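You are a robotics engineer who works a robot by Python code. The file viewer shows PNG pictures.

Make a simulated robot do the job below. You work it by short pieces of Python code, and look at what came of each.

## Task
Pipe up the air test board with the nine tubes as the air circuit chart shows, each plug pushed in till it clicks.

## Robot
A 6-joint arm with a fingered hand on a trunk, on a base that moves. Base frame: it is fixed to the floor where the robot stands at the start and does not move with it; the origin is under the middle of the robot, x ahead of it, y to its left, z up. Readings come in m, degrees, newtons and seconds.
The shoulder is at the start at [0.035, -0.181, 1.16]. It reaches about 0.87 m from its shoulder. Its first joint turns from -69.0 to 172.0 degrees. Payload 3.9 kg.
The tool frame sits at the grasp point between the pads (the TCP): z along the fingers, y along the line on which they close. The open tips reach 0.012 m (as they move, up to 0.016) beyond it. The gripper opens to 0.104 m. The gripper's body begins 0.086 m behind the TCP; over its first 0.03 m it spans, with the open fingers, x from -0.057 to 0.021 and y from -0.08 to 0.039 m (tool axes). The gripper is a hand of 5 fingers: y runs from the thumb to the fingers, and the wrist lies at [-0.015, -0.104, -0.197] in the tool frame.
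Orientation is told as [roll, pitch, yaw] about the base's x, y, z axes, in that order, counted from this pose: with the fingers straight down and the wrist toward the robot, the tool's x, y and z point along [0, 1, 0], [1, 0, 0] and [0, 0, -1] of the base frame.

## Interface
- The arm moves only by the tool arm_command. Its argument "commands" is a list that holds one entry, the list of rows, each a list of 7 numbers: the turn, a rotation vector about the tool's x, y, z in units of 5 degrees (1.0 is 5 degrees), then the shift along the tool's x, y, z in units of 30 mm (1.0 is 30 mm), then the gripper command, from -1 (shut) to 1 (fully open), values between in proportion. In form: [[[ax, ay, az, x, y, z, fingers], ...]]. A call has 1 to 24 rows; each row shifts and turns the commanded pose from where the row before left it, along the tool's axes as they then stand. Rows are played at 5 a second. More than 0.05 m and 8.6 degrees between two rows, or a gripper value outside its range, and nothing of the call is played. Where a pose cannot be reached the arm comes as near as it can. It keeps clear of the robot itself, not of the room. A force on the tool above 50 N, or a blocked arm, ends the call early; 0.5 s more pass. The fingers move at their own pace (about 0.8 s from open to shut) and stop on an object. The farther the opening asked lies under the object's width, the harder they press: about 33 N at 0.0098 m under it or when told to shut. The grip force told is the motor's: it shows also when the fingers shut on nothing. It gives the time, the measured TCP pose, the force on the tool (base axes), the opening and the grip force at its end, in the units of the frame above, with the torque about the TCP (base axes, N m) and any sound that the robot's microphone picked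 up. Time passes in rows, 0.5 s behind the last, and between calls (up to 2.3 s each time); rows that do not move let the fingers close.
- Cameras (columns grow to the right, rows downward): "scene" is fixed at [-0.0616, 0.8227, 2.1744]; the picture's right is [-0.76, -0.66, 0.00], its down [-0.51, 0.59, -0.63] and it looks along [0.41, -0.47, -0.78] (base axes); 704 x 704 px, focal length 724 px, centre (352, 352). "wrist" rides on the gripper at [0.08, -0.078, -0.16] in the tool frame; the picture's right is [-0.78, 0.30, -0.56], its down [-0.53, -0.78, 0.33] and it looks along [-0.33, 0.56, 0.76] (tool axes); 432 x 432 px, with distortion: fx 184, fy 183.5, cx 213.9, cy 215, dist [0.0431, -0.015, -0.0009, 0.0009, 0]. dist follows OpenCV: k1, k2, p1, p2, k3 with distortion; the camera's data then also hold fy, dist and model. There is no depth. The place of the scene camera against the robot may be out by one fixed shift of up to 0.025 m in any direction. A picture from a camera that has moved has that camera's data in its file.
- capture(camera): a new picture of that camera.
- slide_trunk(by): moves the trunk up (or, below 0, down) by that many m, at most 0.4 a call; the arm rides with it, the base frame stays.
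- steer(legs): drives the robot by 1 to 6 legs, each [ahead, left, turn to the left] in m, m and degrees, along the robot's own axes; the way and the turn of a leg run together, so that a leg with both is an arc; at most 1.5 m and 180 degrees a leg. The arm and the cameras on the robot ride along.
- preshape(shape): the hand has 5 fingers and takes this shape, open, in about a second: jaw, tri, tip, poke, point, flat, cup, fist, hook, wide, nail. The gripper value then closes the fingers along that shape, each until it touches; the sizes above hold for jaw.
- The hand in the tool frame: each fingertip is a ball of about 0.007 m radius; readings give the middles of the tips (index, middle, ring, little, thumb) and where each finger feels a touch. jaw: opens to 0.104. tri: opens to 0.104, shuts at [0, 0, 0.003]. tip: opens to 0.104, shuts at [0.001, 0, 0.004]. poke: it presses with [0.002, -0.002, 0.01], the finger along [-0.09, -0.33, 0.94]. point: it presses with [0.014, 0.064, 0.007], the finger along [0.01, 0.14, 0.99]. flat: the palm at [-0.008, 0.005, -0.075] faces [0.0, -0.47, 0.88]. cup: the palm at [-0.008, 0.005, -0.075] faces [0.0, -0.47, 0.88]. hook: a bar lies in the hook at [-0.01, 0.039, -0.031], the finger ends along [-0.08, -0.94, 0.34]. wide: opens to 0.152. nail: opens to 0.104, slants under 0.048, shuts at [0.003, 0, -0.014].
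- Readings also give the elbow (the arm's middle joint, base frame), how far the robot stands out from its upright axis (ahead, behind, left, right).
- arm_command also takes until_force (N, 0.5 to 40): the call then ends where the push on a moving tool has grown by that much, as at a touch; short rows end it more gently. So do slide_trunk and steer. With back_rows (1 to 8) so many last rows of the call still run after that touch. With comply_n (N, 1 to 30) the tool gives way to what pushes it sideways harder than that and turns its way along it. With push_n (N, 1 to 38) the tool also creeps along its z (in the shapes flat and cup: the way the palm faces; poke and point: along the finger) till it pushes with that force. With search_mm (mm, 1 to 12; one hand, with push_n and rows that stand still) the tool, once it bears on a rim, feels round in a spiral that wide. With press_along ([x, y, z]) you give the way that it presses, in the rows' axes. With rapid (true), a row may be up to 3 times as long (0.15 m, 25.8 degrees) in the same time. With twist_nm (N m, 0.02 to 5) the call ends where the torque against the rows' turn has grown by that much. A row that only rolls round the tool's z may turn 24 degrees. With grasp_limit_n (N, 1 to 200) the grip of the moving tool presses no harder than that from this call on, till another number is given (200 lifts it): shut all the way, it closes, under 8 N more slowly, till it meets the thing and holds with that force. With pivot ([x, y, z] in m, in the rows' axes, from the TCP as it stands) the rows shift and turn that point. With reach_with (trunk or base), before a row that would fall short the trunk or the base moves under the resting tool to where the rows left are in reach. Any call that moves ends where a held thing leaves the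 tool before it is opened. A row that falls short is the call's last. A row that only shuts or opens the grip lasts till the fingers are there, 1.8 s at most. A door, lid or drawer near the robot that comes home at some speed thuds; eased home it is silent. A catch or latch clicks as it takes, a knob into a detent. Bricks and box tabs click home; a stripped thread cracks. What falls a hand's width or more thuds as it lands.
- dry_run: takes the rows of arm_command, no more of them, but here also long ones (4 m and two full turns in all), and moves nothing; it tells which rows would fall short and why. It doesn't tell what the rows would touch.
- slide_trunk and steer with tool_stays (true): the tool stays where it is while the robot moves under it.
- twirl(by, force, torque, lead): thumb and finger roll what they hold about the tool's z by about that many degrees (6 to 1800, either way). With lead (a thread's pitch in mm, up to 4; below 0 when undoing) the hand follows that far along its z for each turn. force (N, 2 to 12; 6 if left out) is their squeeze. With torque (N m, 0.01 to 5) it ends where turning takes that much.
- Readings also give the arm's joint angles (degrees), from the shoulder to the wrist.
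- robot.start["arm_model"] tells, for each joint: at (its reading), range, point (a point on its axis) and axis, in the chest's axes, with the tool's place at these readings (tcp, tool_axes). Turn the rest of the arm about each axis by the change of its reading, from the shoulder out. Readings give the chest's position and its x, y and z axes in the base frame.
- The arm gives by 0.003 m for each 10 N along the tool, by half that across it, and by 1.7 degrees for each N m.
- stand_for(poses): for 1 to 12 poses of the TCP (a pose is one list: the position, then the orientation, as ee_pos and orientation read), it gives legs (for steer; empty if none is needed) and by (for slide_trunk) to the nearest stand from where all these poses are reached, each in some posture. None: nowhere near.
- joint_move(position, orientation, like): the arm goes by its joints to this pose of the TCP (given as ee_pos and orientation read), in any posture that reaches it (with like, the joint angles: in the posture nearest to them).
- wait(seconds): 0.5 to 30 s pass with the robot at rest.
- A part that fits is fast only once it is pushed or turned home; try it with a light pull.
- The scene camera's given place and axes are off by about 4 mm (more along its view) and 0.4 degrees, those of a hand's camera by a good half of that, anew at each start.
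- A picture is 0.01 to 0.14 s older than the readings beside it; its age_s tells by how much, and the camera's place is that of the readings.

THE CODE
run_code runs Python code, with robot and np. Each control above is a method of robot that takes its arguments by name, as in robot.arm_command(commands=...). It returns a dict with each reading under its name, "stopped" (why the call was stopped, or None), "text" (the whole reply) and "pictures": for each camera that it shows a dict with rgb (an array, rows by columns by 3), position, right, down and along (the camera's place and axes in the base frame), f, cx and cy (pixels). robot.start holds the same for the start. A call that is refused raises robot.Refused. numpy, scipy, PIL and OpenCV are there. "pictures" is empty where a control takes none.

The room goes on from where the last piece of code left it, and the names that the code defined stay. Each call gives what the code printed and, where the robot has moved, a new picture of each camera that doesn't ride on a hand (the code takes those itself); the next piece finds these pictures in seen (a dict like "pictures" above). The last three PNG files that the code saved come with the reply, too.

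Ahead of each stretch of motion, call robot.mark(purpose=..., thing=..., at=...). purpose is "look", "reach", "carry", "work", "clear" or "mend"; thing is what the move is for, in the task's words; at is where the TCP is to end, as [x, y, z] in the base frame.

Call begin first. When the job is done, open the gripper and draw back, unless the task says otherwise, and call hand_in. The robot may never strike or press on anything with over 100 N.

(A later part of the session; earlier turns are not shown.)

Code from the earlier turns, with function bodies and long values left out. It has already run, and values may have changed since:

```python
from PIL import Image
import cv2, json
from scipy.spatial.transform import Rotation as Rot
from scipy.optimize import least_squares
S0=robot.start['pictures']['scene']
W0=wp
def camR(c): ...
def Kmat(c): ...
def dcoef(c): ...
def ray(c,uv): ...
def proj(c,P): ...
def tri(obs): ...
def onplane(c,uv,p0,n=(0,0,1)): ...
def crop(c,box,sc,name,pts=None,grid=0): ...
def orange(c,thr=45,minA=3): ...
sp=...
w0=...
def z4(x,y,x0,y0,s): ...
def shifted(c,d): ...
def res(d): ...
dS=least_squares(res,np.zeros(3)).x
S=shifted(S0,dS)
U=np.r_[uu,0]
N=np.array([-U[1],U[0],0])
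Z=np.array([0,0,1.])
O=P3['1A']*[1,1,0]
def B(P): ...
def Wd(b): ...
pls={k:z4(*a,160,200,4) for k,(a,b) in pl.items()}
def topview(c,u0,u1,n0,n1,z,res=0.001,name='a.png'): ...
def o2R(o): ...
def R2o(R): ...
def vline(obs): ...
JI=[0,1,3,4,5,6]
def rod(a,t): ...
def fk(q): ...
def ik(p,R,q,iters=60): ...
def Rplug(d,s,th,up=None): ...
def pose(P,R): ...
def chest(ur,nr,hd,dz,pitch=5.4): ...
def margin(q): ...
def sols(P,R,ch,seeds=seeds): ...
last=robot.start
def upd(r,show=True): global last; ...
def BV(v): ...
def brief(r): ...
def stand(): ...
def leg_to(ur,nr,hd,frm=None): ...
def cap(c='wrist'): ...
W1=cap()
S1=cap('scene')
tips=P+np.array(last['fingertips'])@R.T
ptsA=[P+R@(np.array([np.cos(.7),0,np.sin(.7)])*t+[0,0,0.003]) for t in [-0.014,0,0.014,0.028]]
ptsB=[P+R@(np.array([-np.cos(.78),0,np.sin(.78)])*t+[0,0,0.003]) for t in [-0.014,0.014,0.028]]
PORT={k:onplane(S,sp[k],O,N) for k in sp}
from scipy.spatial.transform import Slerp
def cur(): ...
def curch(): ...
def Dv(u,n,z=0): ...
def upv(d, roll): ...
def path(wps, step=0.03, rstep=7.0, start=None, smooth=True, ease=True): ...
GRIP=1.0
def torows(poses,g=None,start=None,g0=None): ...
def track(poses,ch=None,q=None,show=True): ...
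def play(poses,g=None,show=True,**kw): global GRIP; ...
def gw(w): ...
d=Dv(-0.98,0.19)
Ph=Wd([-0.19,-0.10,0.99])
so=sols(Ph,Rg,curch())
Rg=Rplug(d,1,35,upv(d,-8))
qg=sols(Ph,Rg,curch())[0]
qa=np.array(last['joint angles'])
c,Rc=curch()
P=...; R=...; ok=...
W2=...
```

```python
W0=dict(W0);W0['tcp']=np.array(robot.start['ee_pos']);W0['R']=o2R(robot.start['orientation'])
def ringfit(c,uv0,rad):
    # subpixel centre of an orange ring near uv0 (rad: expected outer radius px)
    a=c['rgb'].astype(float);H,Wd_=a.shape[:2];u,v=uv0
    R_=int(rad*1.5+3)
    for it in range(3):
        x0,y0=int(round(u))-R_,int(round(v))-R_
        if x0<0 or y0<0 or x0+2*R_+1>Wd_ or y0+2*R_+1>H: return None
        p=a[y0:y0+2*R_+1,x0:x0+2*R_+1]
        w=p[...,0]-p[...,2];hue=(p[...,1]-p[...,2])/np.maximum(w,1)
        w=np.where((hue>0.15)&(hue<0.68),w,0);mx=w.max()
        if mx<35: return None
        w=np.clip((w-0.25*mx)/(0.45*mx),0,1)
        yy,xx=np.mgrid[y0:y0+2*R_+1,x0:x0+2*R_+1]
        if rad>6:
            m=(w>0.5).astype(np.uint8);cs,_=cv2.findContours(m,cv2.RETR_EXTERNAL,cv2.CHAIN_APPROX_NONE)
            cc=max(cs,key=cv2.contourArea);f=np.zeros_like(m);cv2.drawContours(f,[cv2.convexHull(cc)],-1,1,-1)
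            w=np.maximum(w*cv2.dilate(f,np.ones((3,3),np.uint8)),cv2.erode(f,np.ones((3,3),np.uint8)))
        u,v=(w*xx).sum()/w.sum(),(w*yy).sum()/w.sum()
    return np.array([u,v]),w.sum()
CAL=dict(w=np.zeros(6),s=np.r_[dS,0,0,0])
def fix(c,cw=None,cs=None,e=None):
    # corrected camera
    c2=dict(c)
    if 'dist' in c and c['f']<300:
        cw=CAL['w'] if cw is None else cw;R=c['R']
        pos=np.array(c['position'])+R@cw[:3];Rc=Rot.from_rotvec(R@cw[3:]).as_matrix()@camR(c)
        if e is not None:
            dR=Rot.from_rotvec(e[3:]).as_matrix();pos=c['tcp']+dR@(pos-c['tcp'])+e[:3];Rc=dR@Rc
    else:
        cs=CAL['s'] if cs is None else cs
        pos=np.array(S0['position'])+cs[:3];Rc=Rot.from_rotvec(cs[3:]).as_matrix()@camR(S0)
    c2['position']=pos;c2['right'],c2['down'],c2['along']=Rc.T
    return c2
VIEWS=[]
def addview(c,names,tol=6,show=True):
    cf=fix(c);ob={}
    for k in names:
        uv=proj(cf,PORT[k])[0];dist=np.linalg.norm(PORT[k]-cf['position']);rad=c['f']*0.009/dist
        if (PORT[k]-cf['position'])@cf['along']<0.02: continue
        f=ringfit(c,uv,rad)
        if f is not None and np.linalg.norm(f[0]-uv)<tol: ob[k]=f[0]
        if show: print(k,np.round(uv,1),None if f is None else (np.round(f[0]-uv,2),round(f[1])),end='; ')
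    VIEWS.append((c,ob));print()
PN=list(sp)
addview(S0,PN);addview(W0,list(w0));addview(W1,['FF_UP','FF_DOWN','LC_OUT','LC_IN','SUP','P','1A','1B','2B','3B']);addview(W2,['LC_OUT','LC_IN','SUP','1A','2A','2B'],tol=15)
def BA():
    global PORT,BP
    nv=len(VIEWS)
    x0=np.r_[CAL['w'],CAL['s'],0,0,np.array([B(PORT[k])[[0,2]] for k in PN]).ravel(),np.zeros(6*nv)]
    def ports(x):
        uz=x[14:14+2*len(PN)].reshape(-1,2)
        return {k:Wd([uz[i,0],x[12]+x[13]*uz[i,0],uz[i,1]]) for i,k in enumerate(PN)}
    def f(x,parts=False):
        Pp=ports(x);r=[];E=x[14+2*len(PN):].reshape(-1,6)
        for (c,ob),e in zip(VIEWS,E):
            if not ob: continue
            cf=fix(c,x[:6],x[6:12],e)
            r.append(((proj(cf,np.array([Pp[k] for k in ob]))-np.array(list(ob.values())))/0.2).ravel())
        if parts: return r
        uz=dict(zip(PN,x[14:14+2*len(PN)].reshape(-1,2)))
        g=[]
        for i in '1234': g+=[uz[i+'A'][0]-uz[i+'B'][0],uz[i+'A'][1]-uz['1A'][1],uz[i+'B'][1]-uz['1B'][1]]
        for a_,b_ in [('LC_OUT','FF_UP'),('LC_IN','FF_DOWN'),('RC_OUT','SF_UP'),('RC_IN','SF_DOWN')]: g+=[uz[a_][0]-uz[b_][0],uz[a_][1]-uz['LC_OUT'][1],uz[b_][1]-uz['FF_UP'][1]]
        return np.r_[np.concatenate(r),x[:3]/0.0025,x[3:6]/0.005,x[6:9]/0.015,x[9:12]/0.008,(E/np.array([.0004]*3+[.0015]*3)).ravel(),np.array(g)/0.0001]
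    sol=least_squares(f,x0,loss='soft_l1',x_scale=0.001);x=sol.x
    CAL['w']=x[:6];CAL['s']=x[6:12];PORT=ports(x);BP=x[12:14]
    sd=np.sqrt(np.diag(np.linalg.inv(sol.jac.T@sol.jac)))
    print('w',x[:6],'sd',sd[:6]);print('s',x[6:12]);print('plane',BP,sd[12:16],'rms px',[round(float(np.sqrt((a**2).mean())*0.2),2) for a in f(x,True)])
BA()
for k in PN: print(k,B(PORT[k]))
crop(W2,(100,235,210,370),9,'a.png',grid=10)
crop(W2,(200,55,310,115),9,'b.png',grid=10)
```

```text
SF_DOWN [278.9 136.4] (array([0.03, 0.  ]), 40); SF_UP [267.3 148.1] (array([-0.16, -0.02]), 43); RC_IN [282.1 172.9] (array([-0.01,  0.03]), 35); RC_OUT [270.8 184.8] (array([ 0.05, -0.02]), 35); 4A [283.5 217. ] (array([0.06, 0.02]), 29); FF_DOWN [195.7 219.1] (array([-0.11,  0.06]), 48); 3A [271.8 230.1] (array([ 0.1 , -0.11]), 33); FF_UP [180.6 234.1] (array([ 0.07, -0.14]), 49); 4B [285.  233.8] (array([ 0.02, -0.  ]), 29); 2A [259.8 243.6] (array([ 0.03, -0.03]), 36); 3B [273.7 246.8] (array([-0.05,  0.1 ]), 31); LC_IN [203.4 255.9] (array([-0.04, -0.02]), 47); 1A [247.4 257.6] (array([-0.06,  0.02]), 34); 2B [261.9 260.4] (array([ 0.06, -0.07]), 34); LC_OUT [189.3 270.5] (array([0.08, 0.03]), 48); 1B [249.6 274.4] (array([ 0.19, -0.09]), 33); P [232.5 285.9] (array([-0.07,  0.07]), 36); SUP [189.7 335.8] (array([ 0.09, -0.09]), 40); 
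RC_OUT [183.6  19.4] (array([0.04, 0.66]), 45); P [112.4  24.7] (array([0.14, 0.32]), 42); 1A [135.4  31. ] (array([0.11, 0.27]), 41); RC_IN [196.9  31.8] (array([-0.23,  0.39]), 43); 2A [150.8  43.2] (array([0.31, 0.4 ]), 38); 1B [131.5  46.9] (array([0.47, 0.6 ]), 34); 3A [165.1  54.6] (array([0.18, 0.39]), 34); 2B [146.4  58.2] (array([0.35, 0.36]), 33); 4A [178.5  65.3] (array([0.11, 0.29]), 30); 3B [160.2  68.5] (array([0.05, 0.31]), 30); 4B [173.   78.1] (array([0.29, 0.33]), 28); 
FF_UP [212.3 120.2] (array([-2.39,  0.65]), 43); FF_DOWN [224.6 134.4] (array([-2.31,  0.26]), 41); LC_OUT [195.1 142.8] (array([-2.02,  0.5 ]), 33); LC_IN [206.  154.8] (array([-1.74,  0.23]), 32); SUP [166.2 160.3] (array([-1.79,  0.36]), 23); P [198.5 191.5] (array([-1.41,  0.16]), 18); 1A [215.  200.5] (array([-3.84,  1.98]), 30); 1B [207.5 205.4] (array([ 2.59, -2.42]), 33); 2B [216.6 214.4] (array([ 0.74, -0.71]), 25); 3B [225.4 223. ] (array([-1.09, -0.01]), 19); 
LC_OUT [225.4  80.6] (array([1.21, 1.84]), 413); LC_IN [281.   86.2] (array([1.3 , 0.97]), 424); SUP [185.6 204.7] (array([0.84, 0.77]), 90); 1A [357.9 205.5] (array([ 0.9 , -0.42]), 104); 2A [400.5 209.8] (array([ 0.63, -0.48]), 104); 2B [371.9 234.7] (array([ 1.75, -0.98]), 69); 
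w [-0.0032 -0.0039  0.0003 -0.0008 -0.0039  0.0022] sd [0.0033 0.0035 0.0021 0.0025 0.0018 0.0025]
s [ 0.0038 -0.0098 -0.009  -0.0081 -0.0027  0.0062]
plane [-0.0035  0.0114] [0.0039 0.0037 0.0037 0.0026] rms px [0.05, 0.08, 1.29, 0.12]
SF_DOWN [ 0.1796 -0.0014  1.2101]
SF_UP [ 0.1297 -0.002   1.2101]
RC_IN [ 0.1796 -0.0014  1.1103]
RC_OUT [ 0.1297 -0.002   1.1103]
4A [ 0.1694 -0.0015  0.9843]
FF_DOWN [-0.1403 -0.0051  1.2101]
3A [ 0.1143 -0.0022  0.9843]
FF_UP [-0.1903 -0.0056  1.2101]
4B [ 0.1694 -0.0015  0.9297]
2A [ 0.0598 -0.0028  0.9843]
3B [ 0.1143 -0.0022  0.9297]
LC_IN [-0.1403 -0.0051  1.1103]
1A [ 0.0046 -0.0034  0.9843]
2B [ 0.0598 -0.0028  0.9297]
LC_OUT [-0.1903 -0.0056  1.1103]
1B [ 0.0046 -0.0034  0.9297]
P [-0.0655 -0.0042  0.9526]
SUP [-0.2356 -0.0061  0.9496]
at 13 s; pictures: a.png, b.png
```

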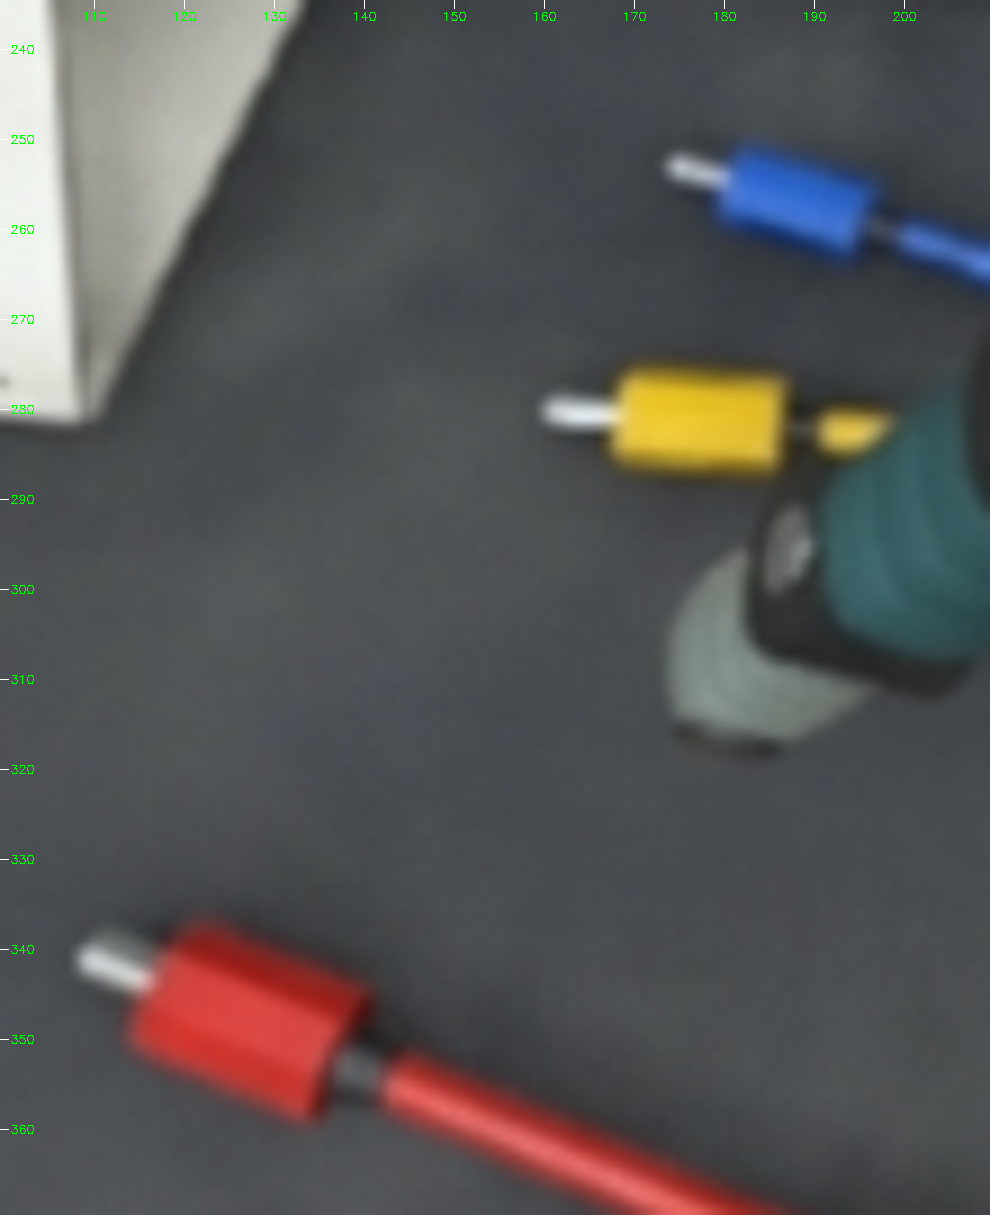

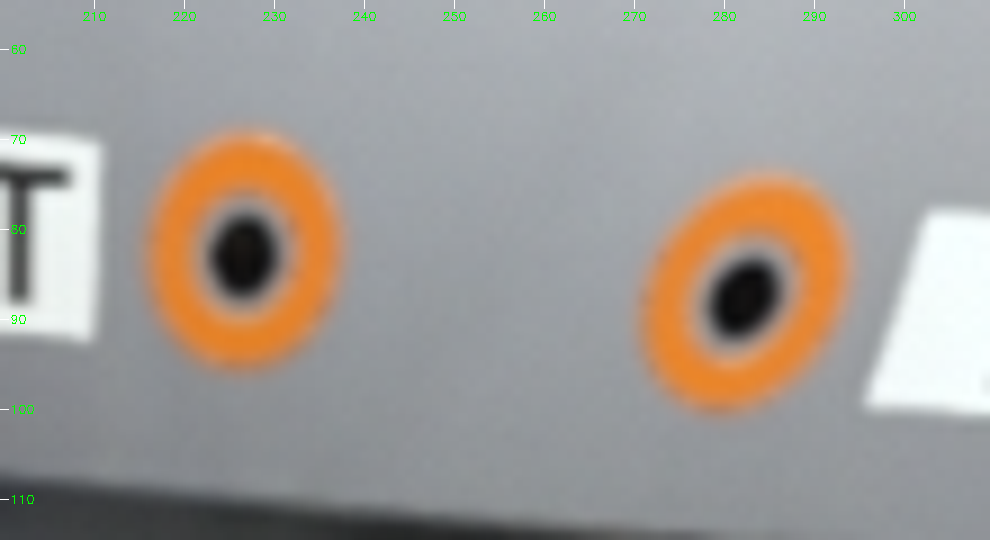

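```python
for k in ['1A','1B','2B']: VIEWS[2][1].pop(k,None)
VIEWS[3][1].pop('2B',None)
BA()
def score(a,col):
    a=a.astype(float);r,g,b=a[...,0],a[...,1],a[...,2]
    if col=='b': return b-np.maximum(r,0.6*g+0.4*r)
    if col=='y': return np.minimum(r,g*1.25)-b
    if col=='r': return r-np.maximum(g,b)
def bodyc(c,uv,col,rad):
    # centroid of thick coloured blob near uv (tube removed by opening)
    sc=4;R_=int(rad*4+4);x0,y0=int(uv[0])-R_,int(uv[1])-R_
    p=cv2.getRectSubPix(c['rgb'],(2*R_+1,2*R_+1),(float(x0+R_),float(y0+R_)))
    p=cv2.resize(p,None,fx=sc,fy=sc,interpolation=cv2.INTER_CUBIC);s=score(p,col)
    h=s.shape[0]//2;k=int(rad*sc);ref=np.percentile(s[h-k:h+k,h-k:h+k],70)
    m=(s>0.42*ref).astype(np.uint8);kk=int(rad*sc*1.25)|1
    mo=cv2.morphologyEx(m,cv2.MORPH_OPEN,cv2.getStructuringElement(cv2.MORPH_ELLIPSE,(kk,kk)))
    n,l,st,ce=cv2.connectedComponentsWithStats(mo)
    if n<2: return None
    i=1+np.argmin(np.linalg.norm(ce[1:]-h,axis=1))
    return (ce[i]+.5)/sc-.5+[x0,y0]
Sf=fix(S1);Wf=fix(W2)
for k,uvw in {'b1L':(188,257),'y1L':(177,281),'rL':(127,348)}.items():
    a=bodyc(Sf,pls[k],k[0],3.8);b=bodyc(Wf,uvw,k[0],5.5);P,e=tri([(Sf,a),(Wf,b)]);print(k,a,b,B(P),e)
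topview(Wf,-0.32,-0.19,-0.2,-0.01,0.857,0.00018,'a.png');
```

```text
w [-0.0034 -0.004   0.0005 -0.0008 -0.0043  0.0016] sd [0.0034 0.0035 0.0021 0.0025 0.0019 0.0024]
s [ 0.0042 -0.0098 -0.0073 -0.0075 -0.0019  0.0059]
plane [-0.0035  0.0104] [0.0039 0.0036 0.0038 0.0026] rms px [0.04, 0.05, 0.06, 0.03]
b1L [211.8547 365.1492] [187.6549 256.8346] [-0.2297 -0.0455  0.8618] [np.float64(0.0002607988993578825), np.float64(0.0002607988993580588)]
y1L [226.0598 374.9452] [177.1597 281.3199] [-0.2374 -0.0902  0.8613] [np.float64(2.361591511949135e-06), np.float64(2.361591511920194e-06)]
rL [249.7229 403.9019] [126.6987 347.772 ] [-0.2787 -0.1804  0.8604] [np.float64(0.0006444787679146236), np.float64(0.0006444787679146203)]
at 13 s; pictures: a.png
```

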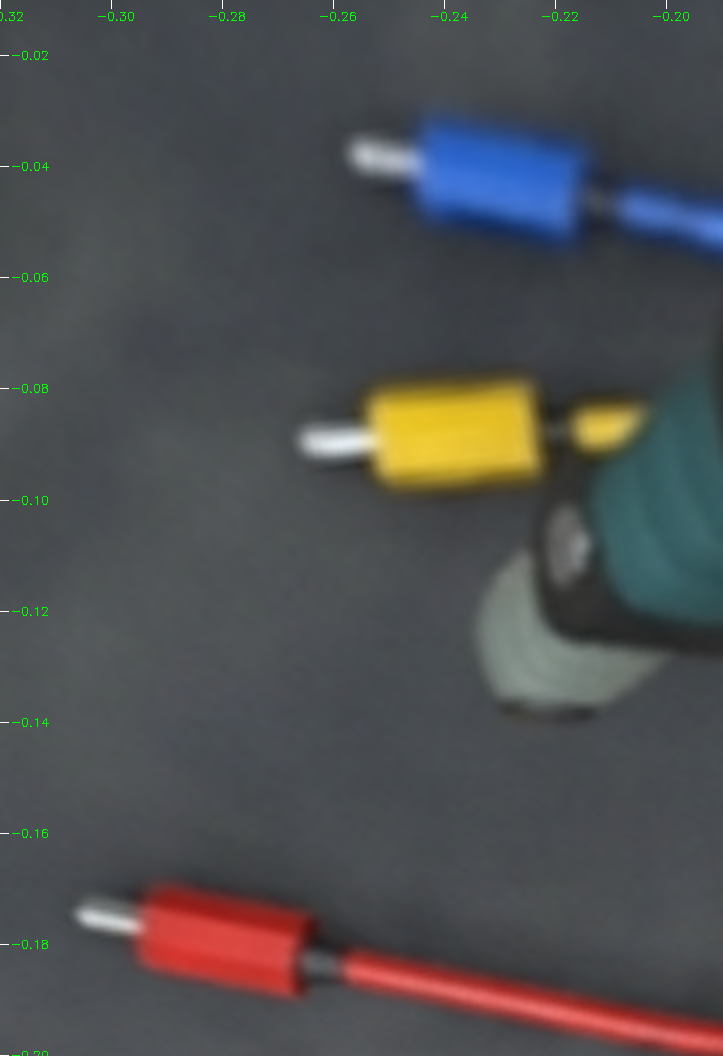

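```python
PZ=0.003  # pinch centre along tool z
def tcp_for(Pc,R): return Pc-R[:,2]*PZ
Pp=Wd([-0.2297,-0.0455,0.861]);d=Dv(-1,0.19);Rg=Rplug(d,1,35,upv(d,-8))
ps=path([(tcp_for(Pp+Wd([0.01,-0.015,0.06])-O,Rg),Rg),(tcp_for(Pp+0.028*upv(d,-8),Rg),Rg)],step=0.02)
track(ps)
robot.mark(purpose='reach',thing='left plug of the rear blue tube',at=tcp_for(Pp,Rg).tolist())
gs=np.interp(np.arange(len(ps)),[0,3],[0.5,gw(0.036)])
r=play(ps,gs);print(r['fingertips'])
W3=cap();addview(W3,['SUP'],tol=10)
Wf=fix(W3);crop(Wf,(0,0,432,432),2.2,'a.png',grid=40)
tips=W3['tcp']+W3['tips']@W3['R'].T
crop(Wf,(140,170,280,310),7,'b.png',pts=proj(Wf,np.r_[tips[[0,4]],[Pp,Pp+0.027*d]]),grid=10)
S3=cap('scene');crop(S3,(170,270,300,400),7,'c.png',pts=proj(fix(S3),tips[[0,4]]));
```

```text
rows 7 maxerr 0.0002 margin 37 maxdq 3 end q [ 23  15  86  28 -53  29] elbow minz 0.98
t 14.9 B [-0.2296 -0.0509  0.8922] o [35.0, -7.6, 2.3] F(u,n,z) [-0.5  0.4 -0.1] w 0.0325 ff 0.0 q [ 23  15  86  27 -54  29] | stop: None {"joints allow a turn about the tool's z of": [120.0, -80.0]}
[[-0.0004, 0.0244, 0.0038], [-0.0084, -0.0039, -0.0469], [-0.0238, -0.0075, -0.0553], [-0.0372, -0.0084, -0.0611], [0.0002, -0.0243, 0.0027]]
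SUP [211.  172.8] (array([ 1.01, -0.9 ]), 270);
at 15 s; pictures: scene, a.png, b.png, c.png
```

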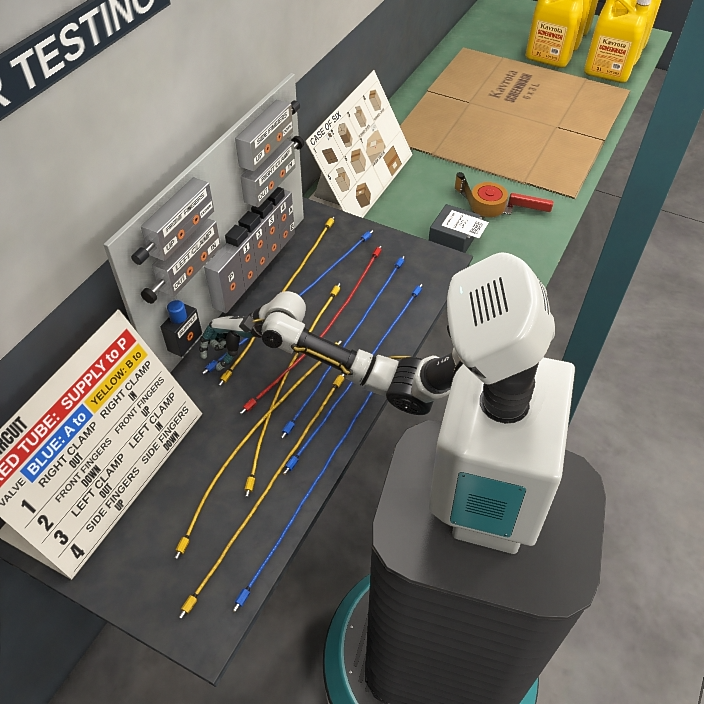

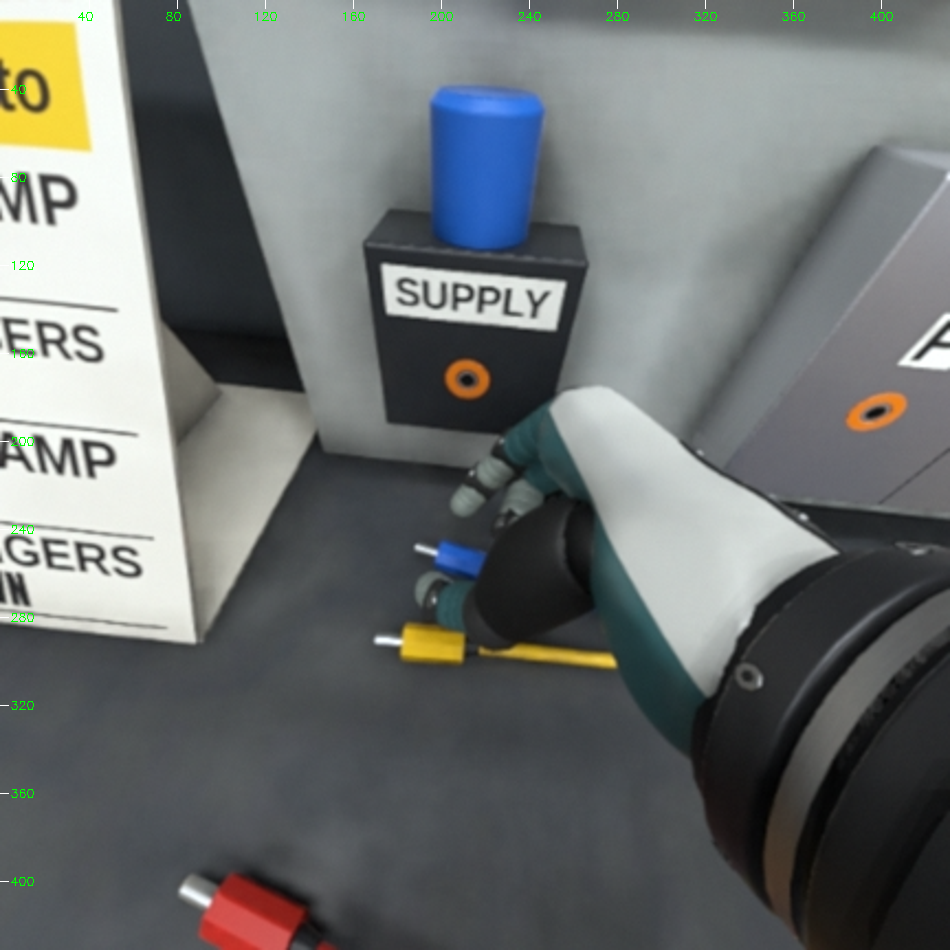

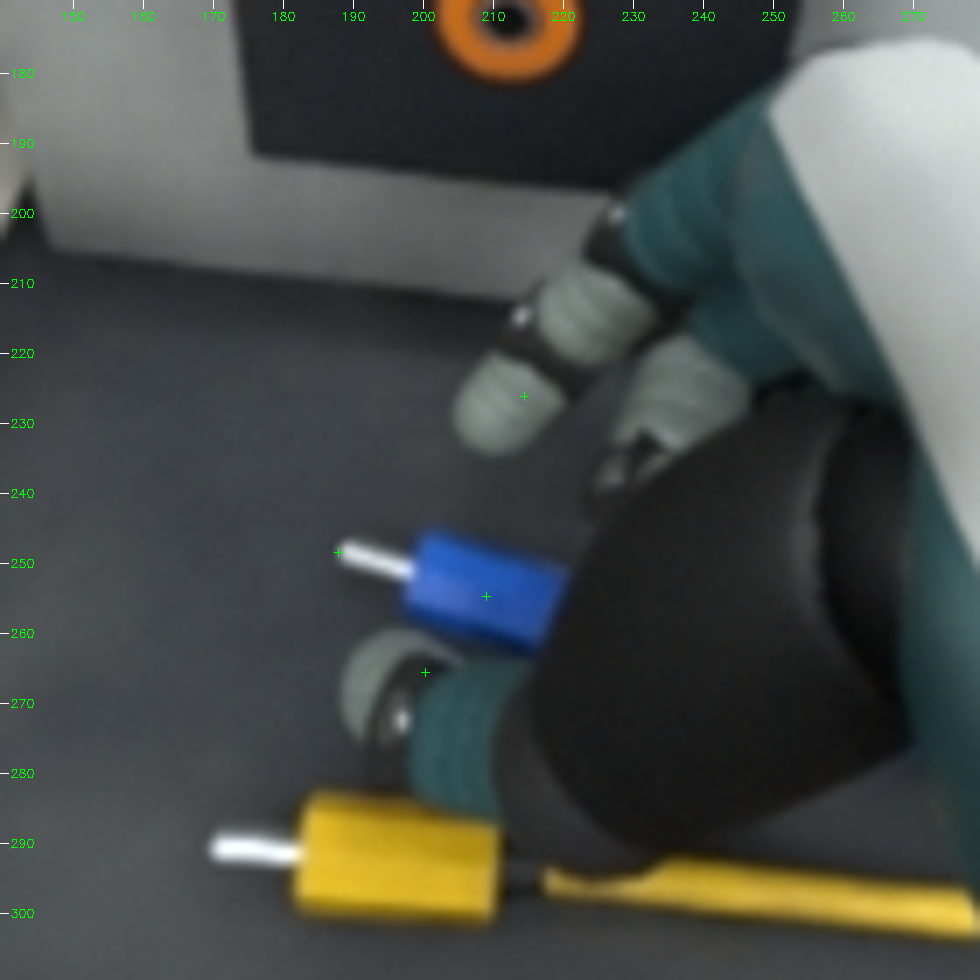

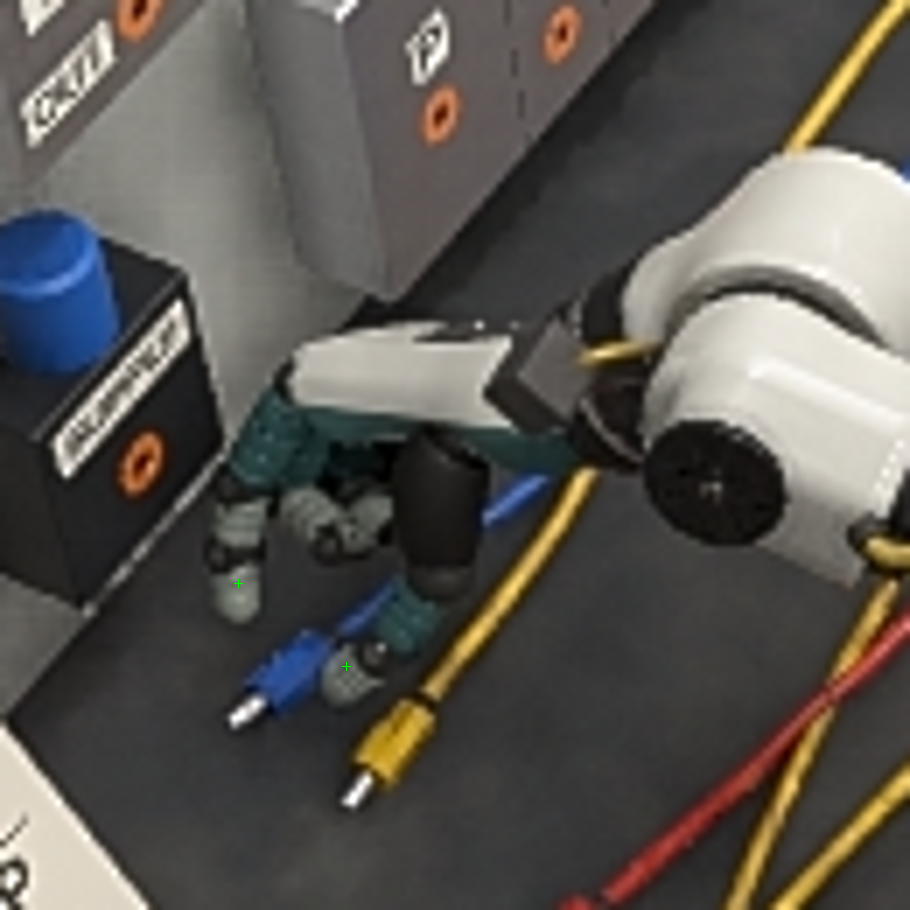

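```python
addview(W3,['P'],tol=10);VIEWS[-2][1].update(VIEWS.pop()[1]);BA()
Rg=Rplug(d,1,35,upv(d,-3))
Pc=Pp-0.006*d+0.001*N
ps=path([(tcp_for(Pc+0.012*Z,Rg),Rg),(tcp_for(Pc-0.006*Z,Rg),Rg)],step=0.005,ease=False)
r=play(ps,gw(0.030),until_force=1.5);print(r['text'])
W4=cap();Wf=fix(W4);tips=W4['tcp']+W4['tips']@W4['R'].T;print([B(t) for t in tips])
crop(Wf,(150,180,270,300),8,'b.png',pts=proj(Wf,np.r_[tips[[0,4]],[Pp,Pp+0.027*d]]),grid=10)
S4=cap('scene');crop(S4,(180,310,270,400),10,'c.png',pts=proj(fix(S4),tips[[0,4]]));
```

```text
P [393.8 187.1] (array([ 4.26, -0.31]), 305); 
w [-0.0009 -0.0054  0.0002 -0.0023 -0.0048  0.0018] sd [0.0023 0.0037 0.0021 0.0021 0.0018 0.0026]
s [ 0.0061 -0.0107 -0.0115 -0.0085 -0.0023  0.0054]
plane [-0.0064  0.011 ] [0.0038 0.0039 0.0029 0.0021] rms px [0.05, 0.06, 0.08, 0.05, 0.06]
t 17.1 B [-0.2222 -0.0445  0.8639] o [35.2, -3.2, 2.3] F(u,n,z) [0.1 0.8 1.6] w 0.0301 ff 0.1 q [ 26  16  79  30 -54  27] | stop: stopped in row 8: the force on the tool changed by as much as was asked; the commanded pose now lies on the row's line, as far along as the tool got {'touch': [None, None, None, None, [-0.005, -0.0258, 0.0101]], "joints allow a turn about the tool's z of": [100.0, -60.0], 'stopped in row 8': "the force on the tool changed by as much as was asked; the commanded pose now lies on the row's line, as far along as the tool got"}
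clock: 17.1
ee_pos: [0.8601, 0.2442, 0.8639]
orientation: [35.2, -3.2, 2.3]
wrist_force: [0.8, 0.1, 1.6]
moment: [0.0, 0.0, 0.0]
grip_width: 0.0301
finger_force: 0.1
shape: tip
fingertips: [[-0.0006, 0.0215, 0.0045], [-0.0084, -0.0039, -0.0469], [-0.0238, -0.0075, -0.0553], [-0.0371, -0.0079, -0.062], [0.0005, -0.023, 0.0027]]
touch: [-, -, -, -, [-0.005, -0.0258, 0.0101]]
joint angles: [25.7, 15.5, 0.0, 78.7, 30.2, -53.8, 27.3]
elbow: [0.4416, 0.0654, 0.9868]
joints allow a turn about the tool's z of: [100.0, -60.0]
trunk travel left (down, up): [-0.368, 0.09]
robot x, y, heading: [0.1715, 0.2341, 24.9]
stands out: [0.669, 0.284, 0.284, 0.401]
chest position: [0.1511, 0.2233, 1.2635]
chest axes: [[0.9063, 0.4219, -0.0238], [-0.422, 0.9066, 0.0027], [0.0228, 0.0076, 0.9997]]
stopped in row 8: the force on the tool changed by as much as was asked; the commanded pose now lies on the row's line, as far along as the tool got
[array([-0.2202, -0.0227,  0.8611]), array([-0.1899, -0.0564,  0.8971]), array([-0.1735, -0.0631,  0.8949]), array([-0.159 , -0.0661,  0.8927]), array([-0.2284, -0.0665,  0.8607])]
at 17 s; pictures: scene, b.png, c.png
```

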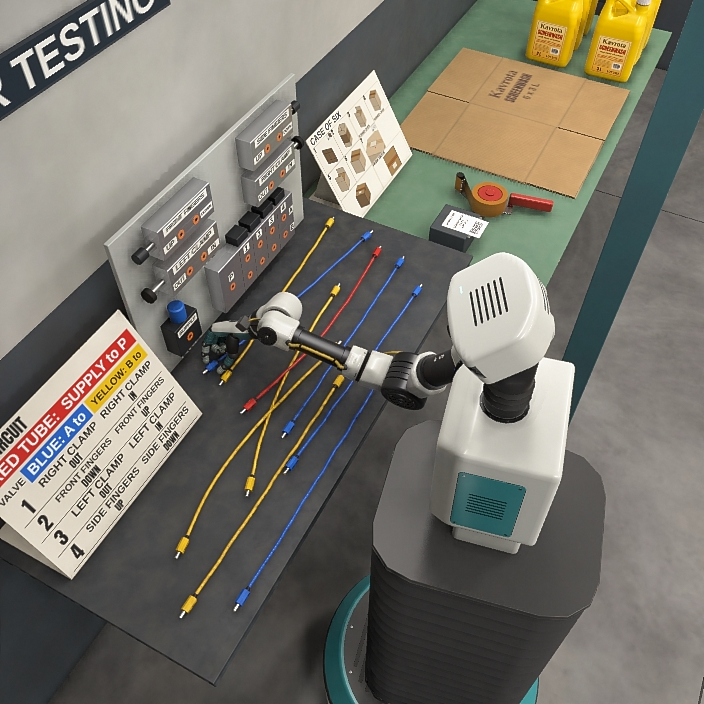

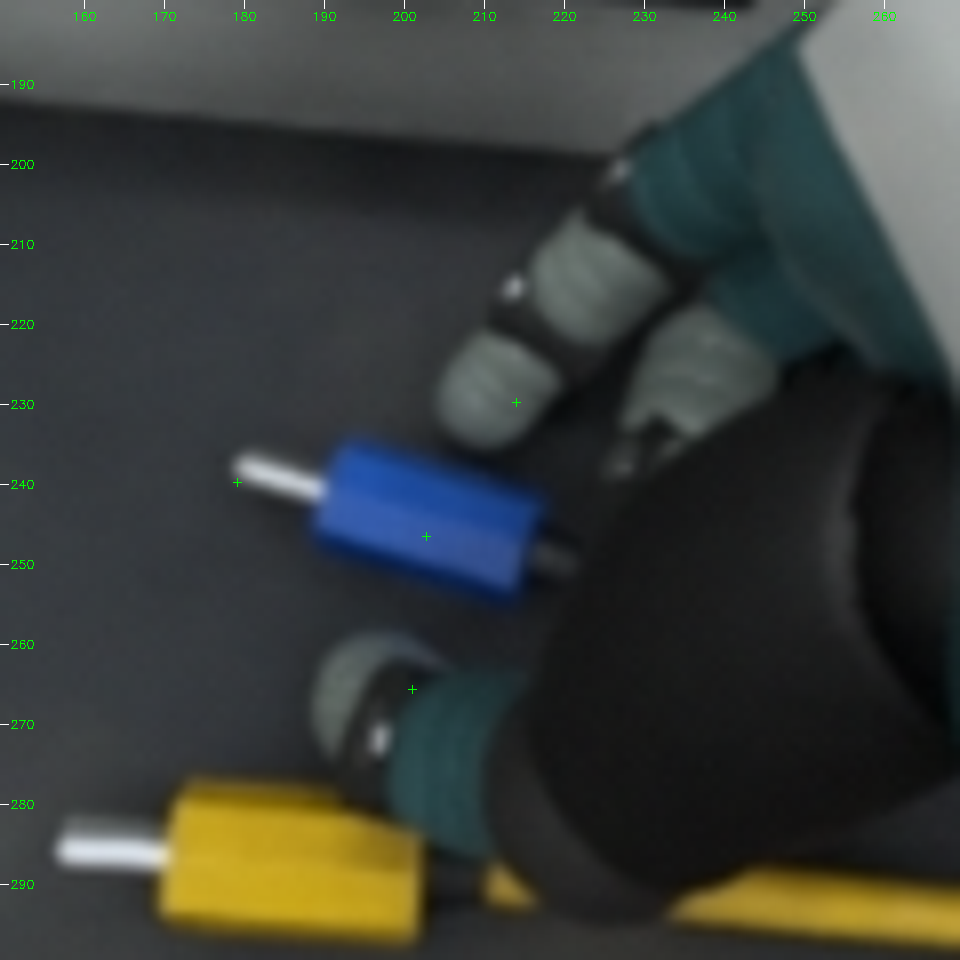

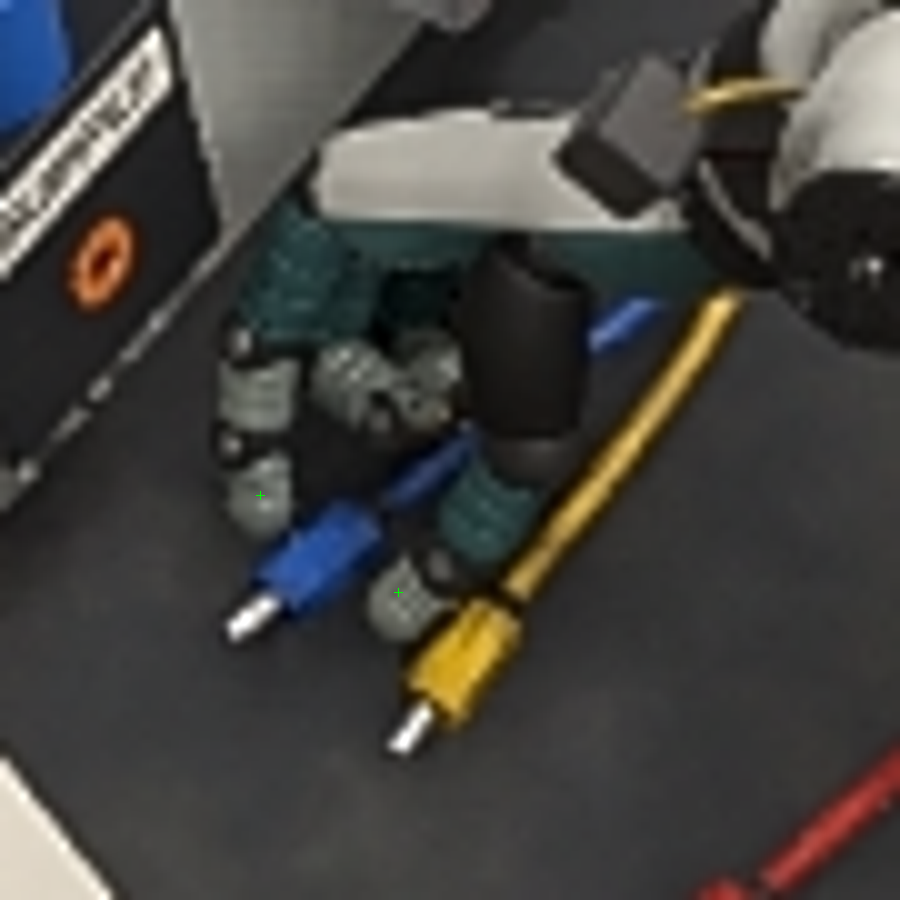

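```python
P,R=cur()
r=play([(P,R)]*3,[gw(0.016),-1,-1]);print(r['fingertips'])
def look(name='b.png',box=(150,190,260,290),sc=9,extra=None):
    W=cap();Wf=fix(W);tips=W['tcp']+W['tips']@W['R'].T
    pts=tips[[0,4]] if extra is None else np.r_[tips[[0,4]],np.atleast_2d(extra)]
    crop(Wf,box,sc,name,pts=proj(Wf,pts),grid=10);return W
W5=look()
```

```text
t 18.6 B [-0.2223 -0.0438  0.8664] o [35.0, -3.3, 2.2] F(u,n,z) [0.4 1.1 8.6] w 0.0125 ff 33.4 q [ 26  16  79  30 -54  28] | stop: None {'mean force': [-0.19, -0.23, 1.45], 'touch': [[-0.0004, 0.0058, 0.0058], None, None, None, [-0.0005, -0.006, 0.0027]], "joints allow a turn about the tool's z of": [100.0, -60.0]}
[[0.0025, 0.0081, 0.0025], [-0.0076, -0.0042, -0.0567], [-0.0248, -0.0071, -0.063], [-0.0364, -0.007, -0.0683], [0.0013, -0.0106, 0.0009]]
at 19 s; pictures: scene, b.png
```

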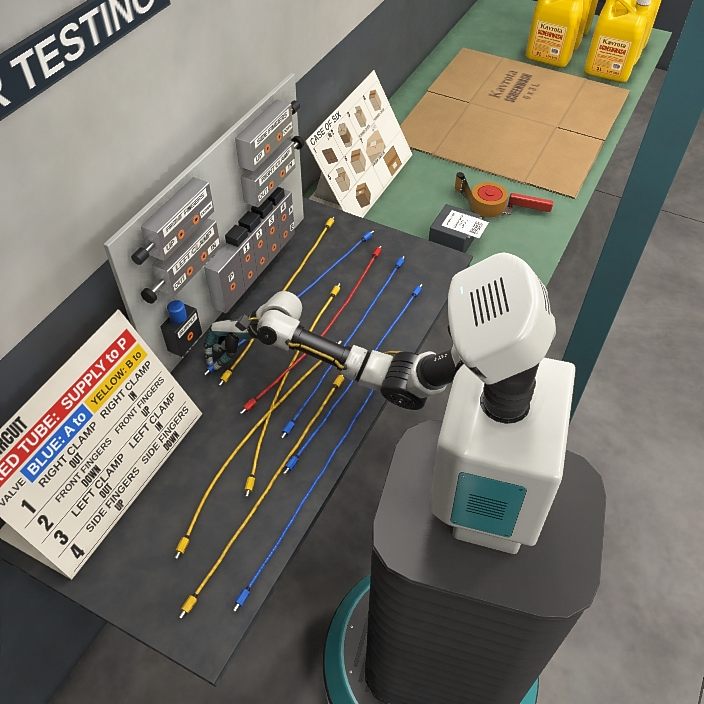

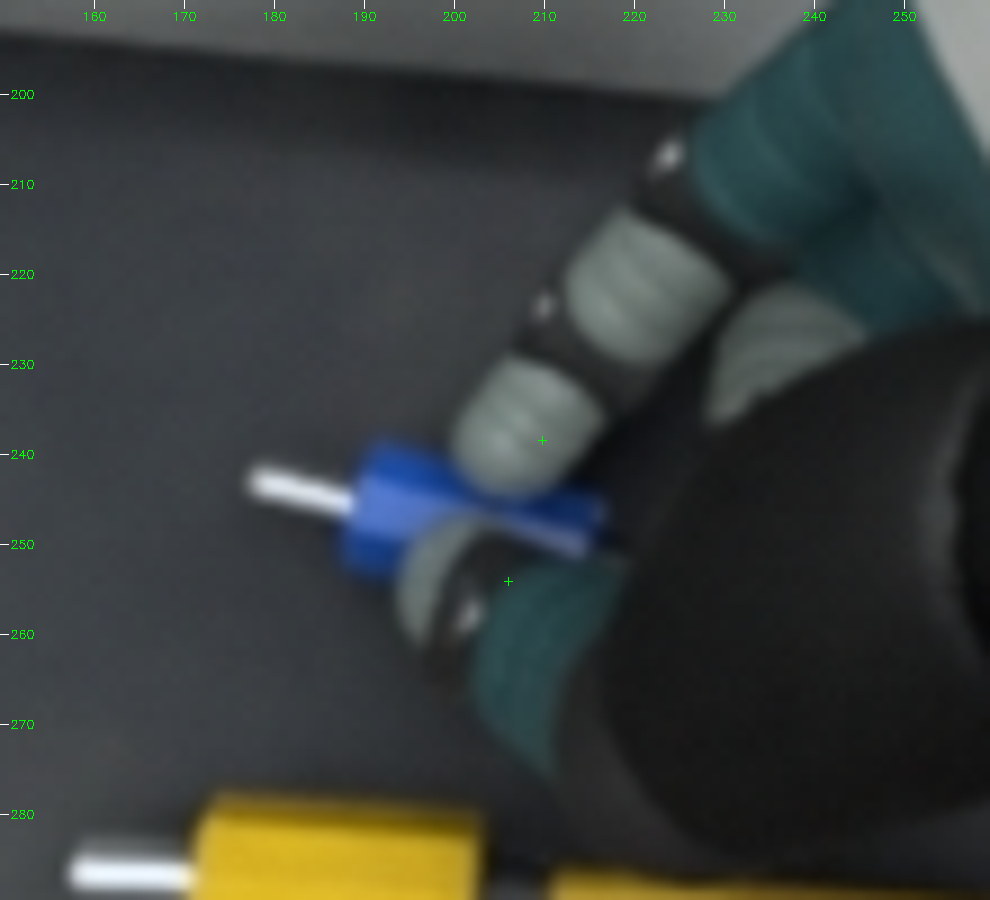

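```python
P,R=cur()
robot.mark(purpose='carry',thing='blue tube plug to LEFT CLAMP OUT',at=(PORT['LC_OUT']-0.05*N).tolist())
ps=path([(P+0.015*Z,R),(P+0.06*Z-0.025*N,R)],step=0.015)
r=play(ps,-1);print(r['fingertips'])
W6=look()
```

```text
t 20.1 B [-0.2228 -0.0567  0.9022] o [34.9, -3.0, 2.3] F(u,n,z) [-0.4 -0.1  1. ] w 0.0 ff 12.3 q [ 24  17  88  29 -60  32] | stop: stopped in row 5: the held thing left the tool; the commanded pose is now the measured one {"joints allow a turn about the tool's z of": [110.0, -80.0], 'stopped in row 5': 'the held thing left the tool; the commanded pose is now the measured one'}
[[0.001, 0.0063, 0.0052], [-0.0081, -0.0039, -0.0477], [-0.0251, -0.0072, -0.0561], [-0.0361, -0.0093, -0.0627], [0.0002, -0.0063, 0.0036]]
at 20 s; pictures: scene, b.png
```

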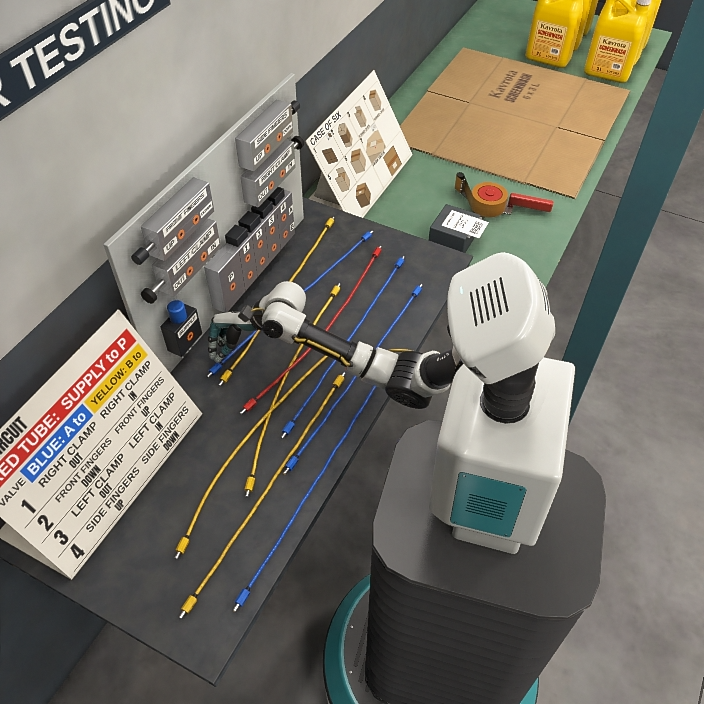

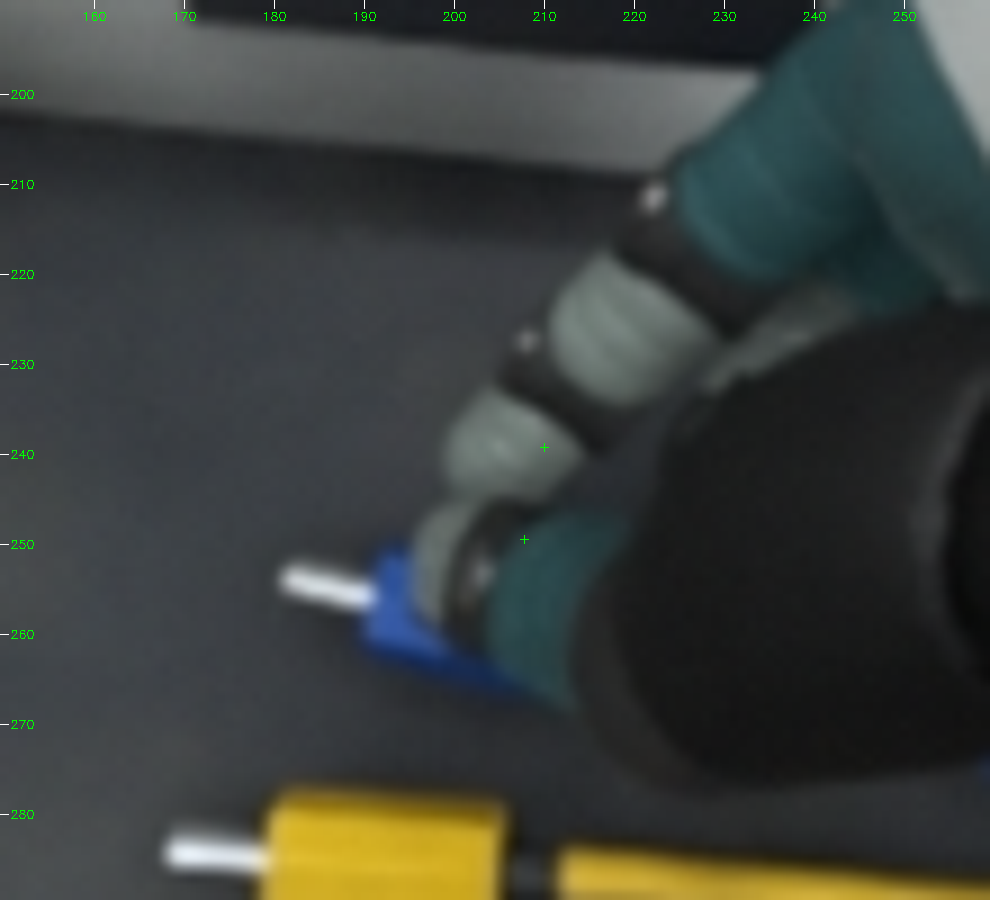

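```python
Wf=fix(W4);Sf=fix(S4)
for nm,a,b in [('index',(210.3,228.7),(205.5,360.3)),('thumb',(196.5,266.5),(219.7,370.2))]:
    P,e=tri([(Wf,a),(Sf,b)]);print(nm,B(P),e,W4['R'].T@(P-W4['tcp']))
a=bodyc(Sf,pls['b1L'],'b',3.8);b=bodyc(Wf,(202,244),'b',7);print(a,b,B(tri([(Sf,a),(Wf,b)])[0]))
obs=[(fix(S1),bodyc(S1,pls['y1L'],'y',3.8)),(fix(W2),bodyc(W2,(177,281),'y',5.5)),(fix(W3),bodyc(W3,(196,292),'y',8))]
print(B(tri(obs)[0]),tri(obs)[1])
crop(W3,(70,385,160,432),10,'a.png',grid=10)
a=np.hstack([crop(w,(170,225,230,275),8,None) for w in (W4,W5)]);Image.fromarray(np.clip(a*1.5,0,255).astype(np.uint8)).save('b.png')
S6=cap('scene');crop(S6,(180,310,270,400),10,'c.png');
crop(W4,(0,0,432,432),2.2,'a2.png');
```

```text
index [-0.2245 -0.025   0.8637] [np.float64(0.0012015994778306557), np.float64(0.0012015994778305835)] [0.0041 0.0187 0.0044]
thumb [-0.2323 -0.0695  0.8622] [np.float64(0.0009650037976661623), np.float64(0.0009650037976663377)] [ 0.0042 -0.0266  0.0032]
[211.4432 365.2913] [202.4665 244.2635] [-0.2301 -0.0455  0.8636]
[-0.2389 -0.0929  0.8661] [np.float64(0.0002459973702648314), np.float64(0.000583922092961358), np.float64(0.00047174646301637827)]
at 20 s; pictures: b.png, c.png, a2.png
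```

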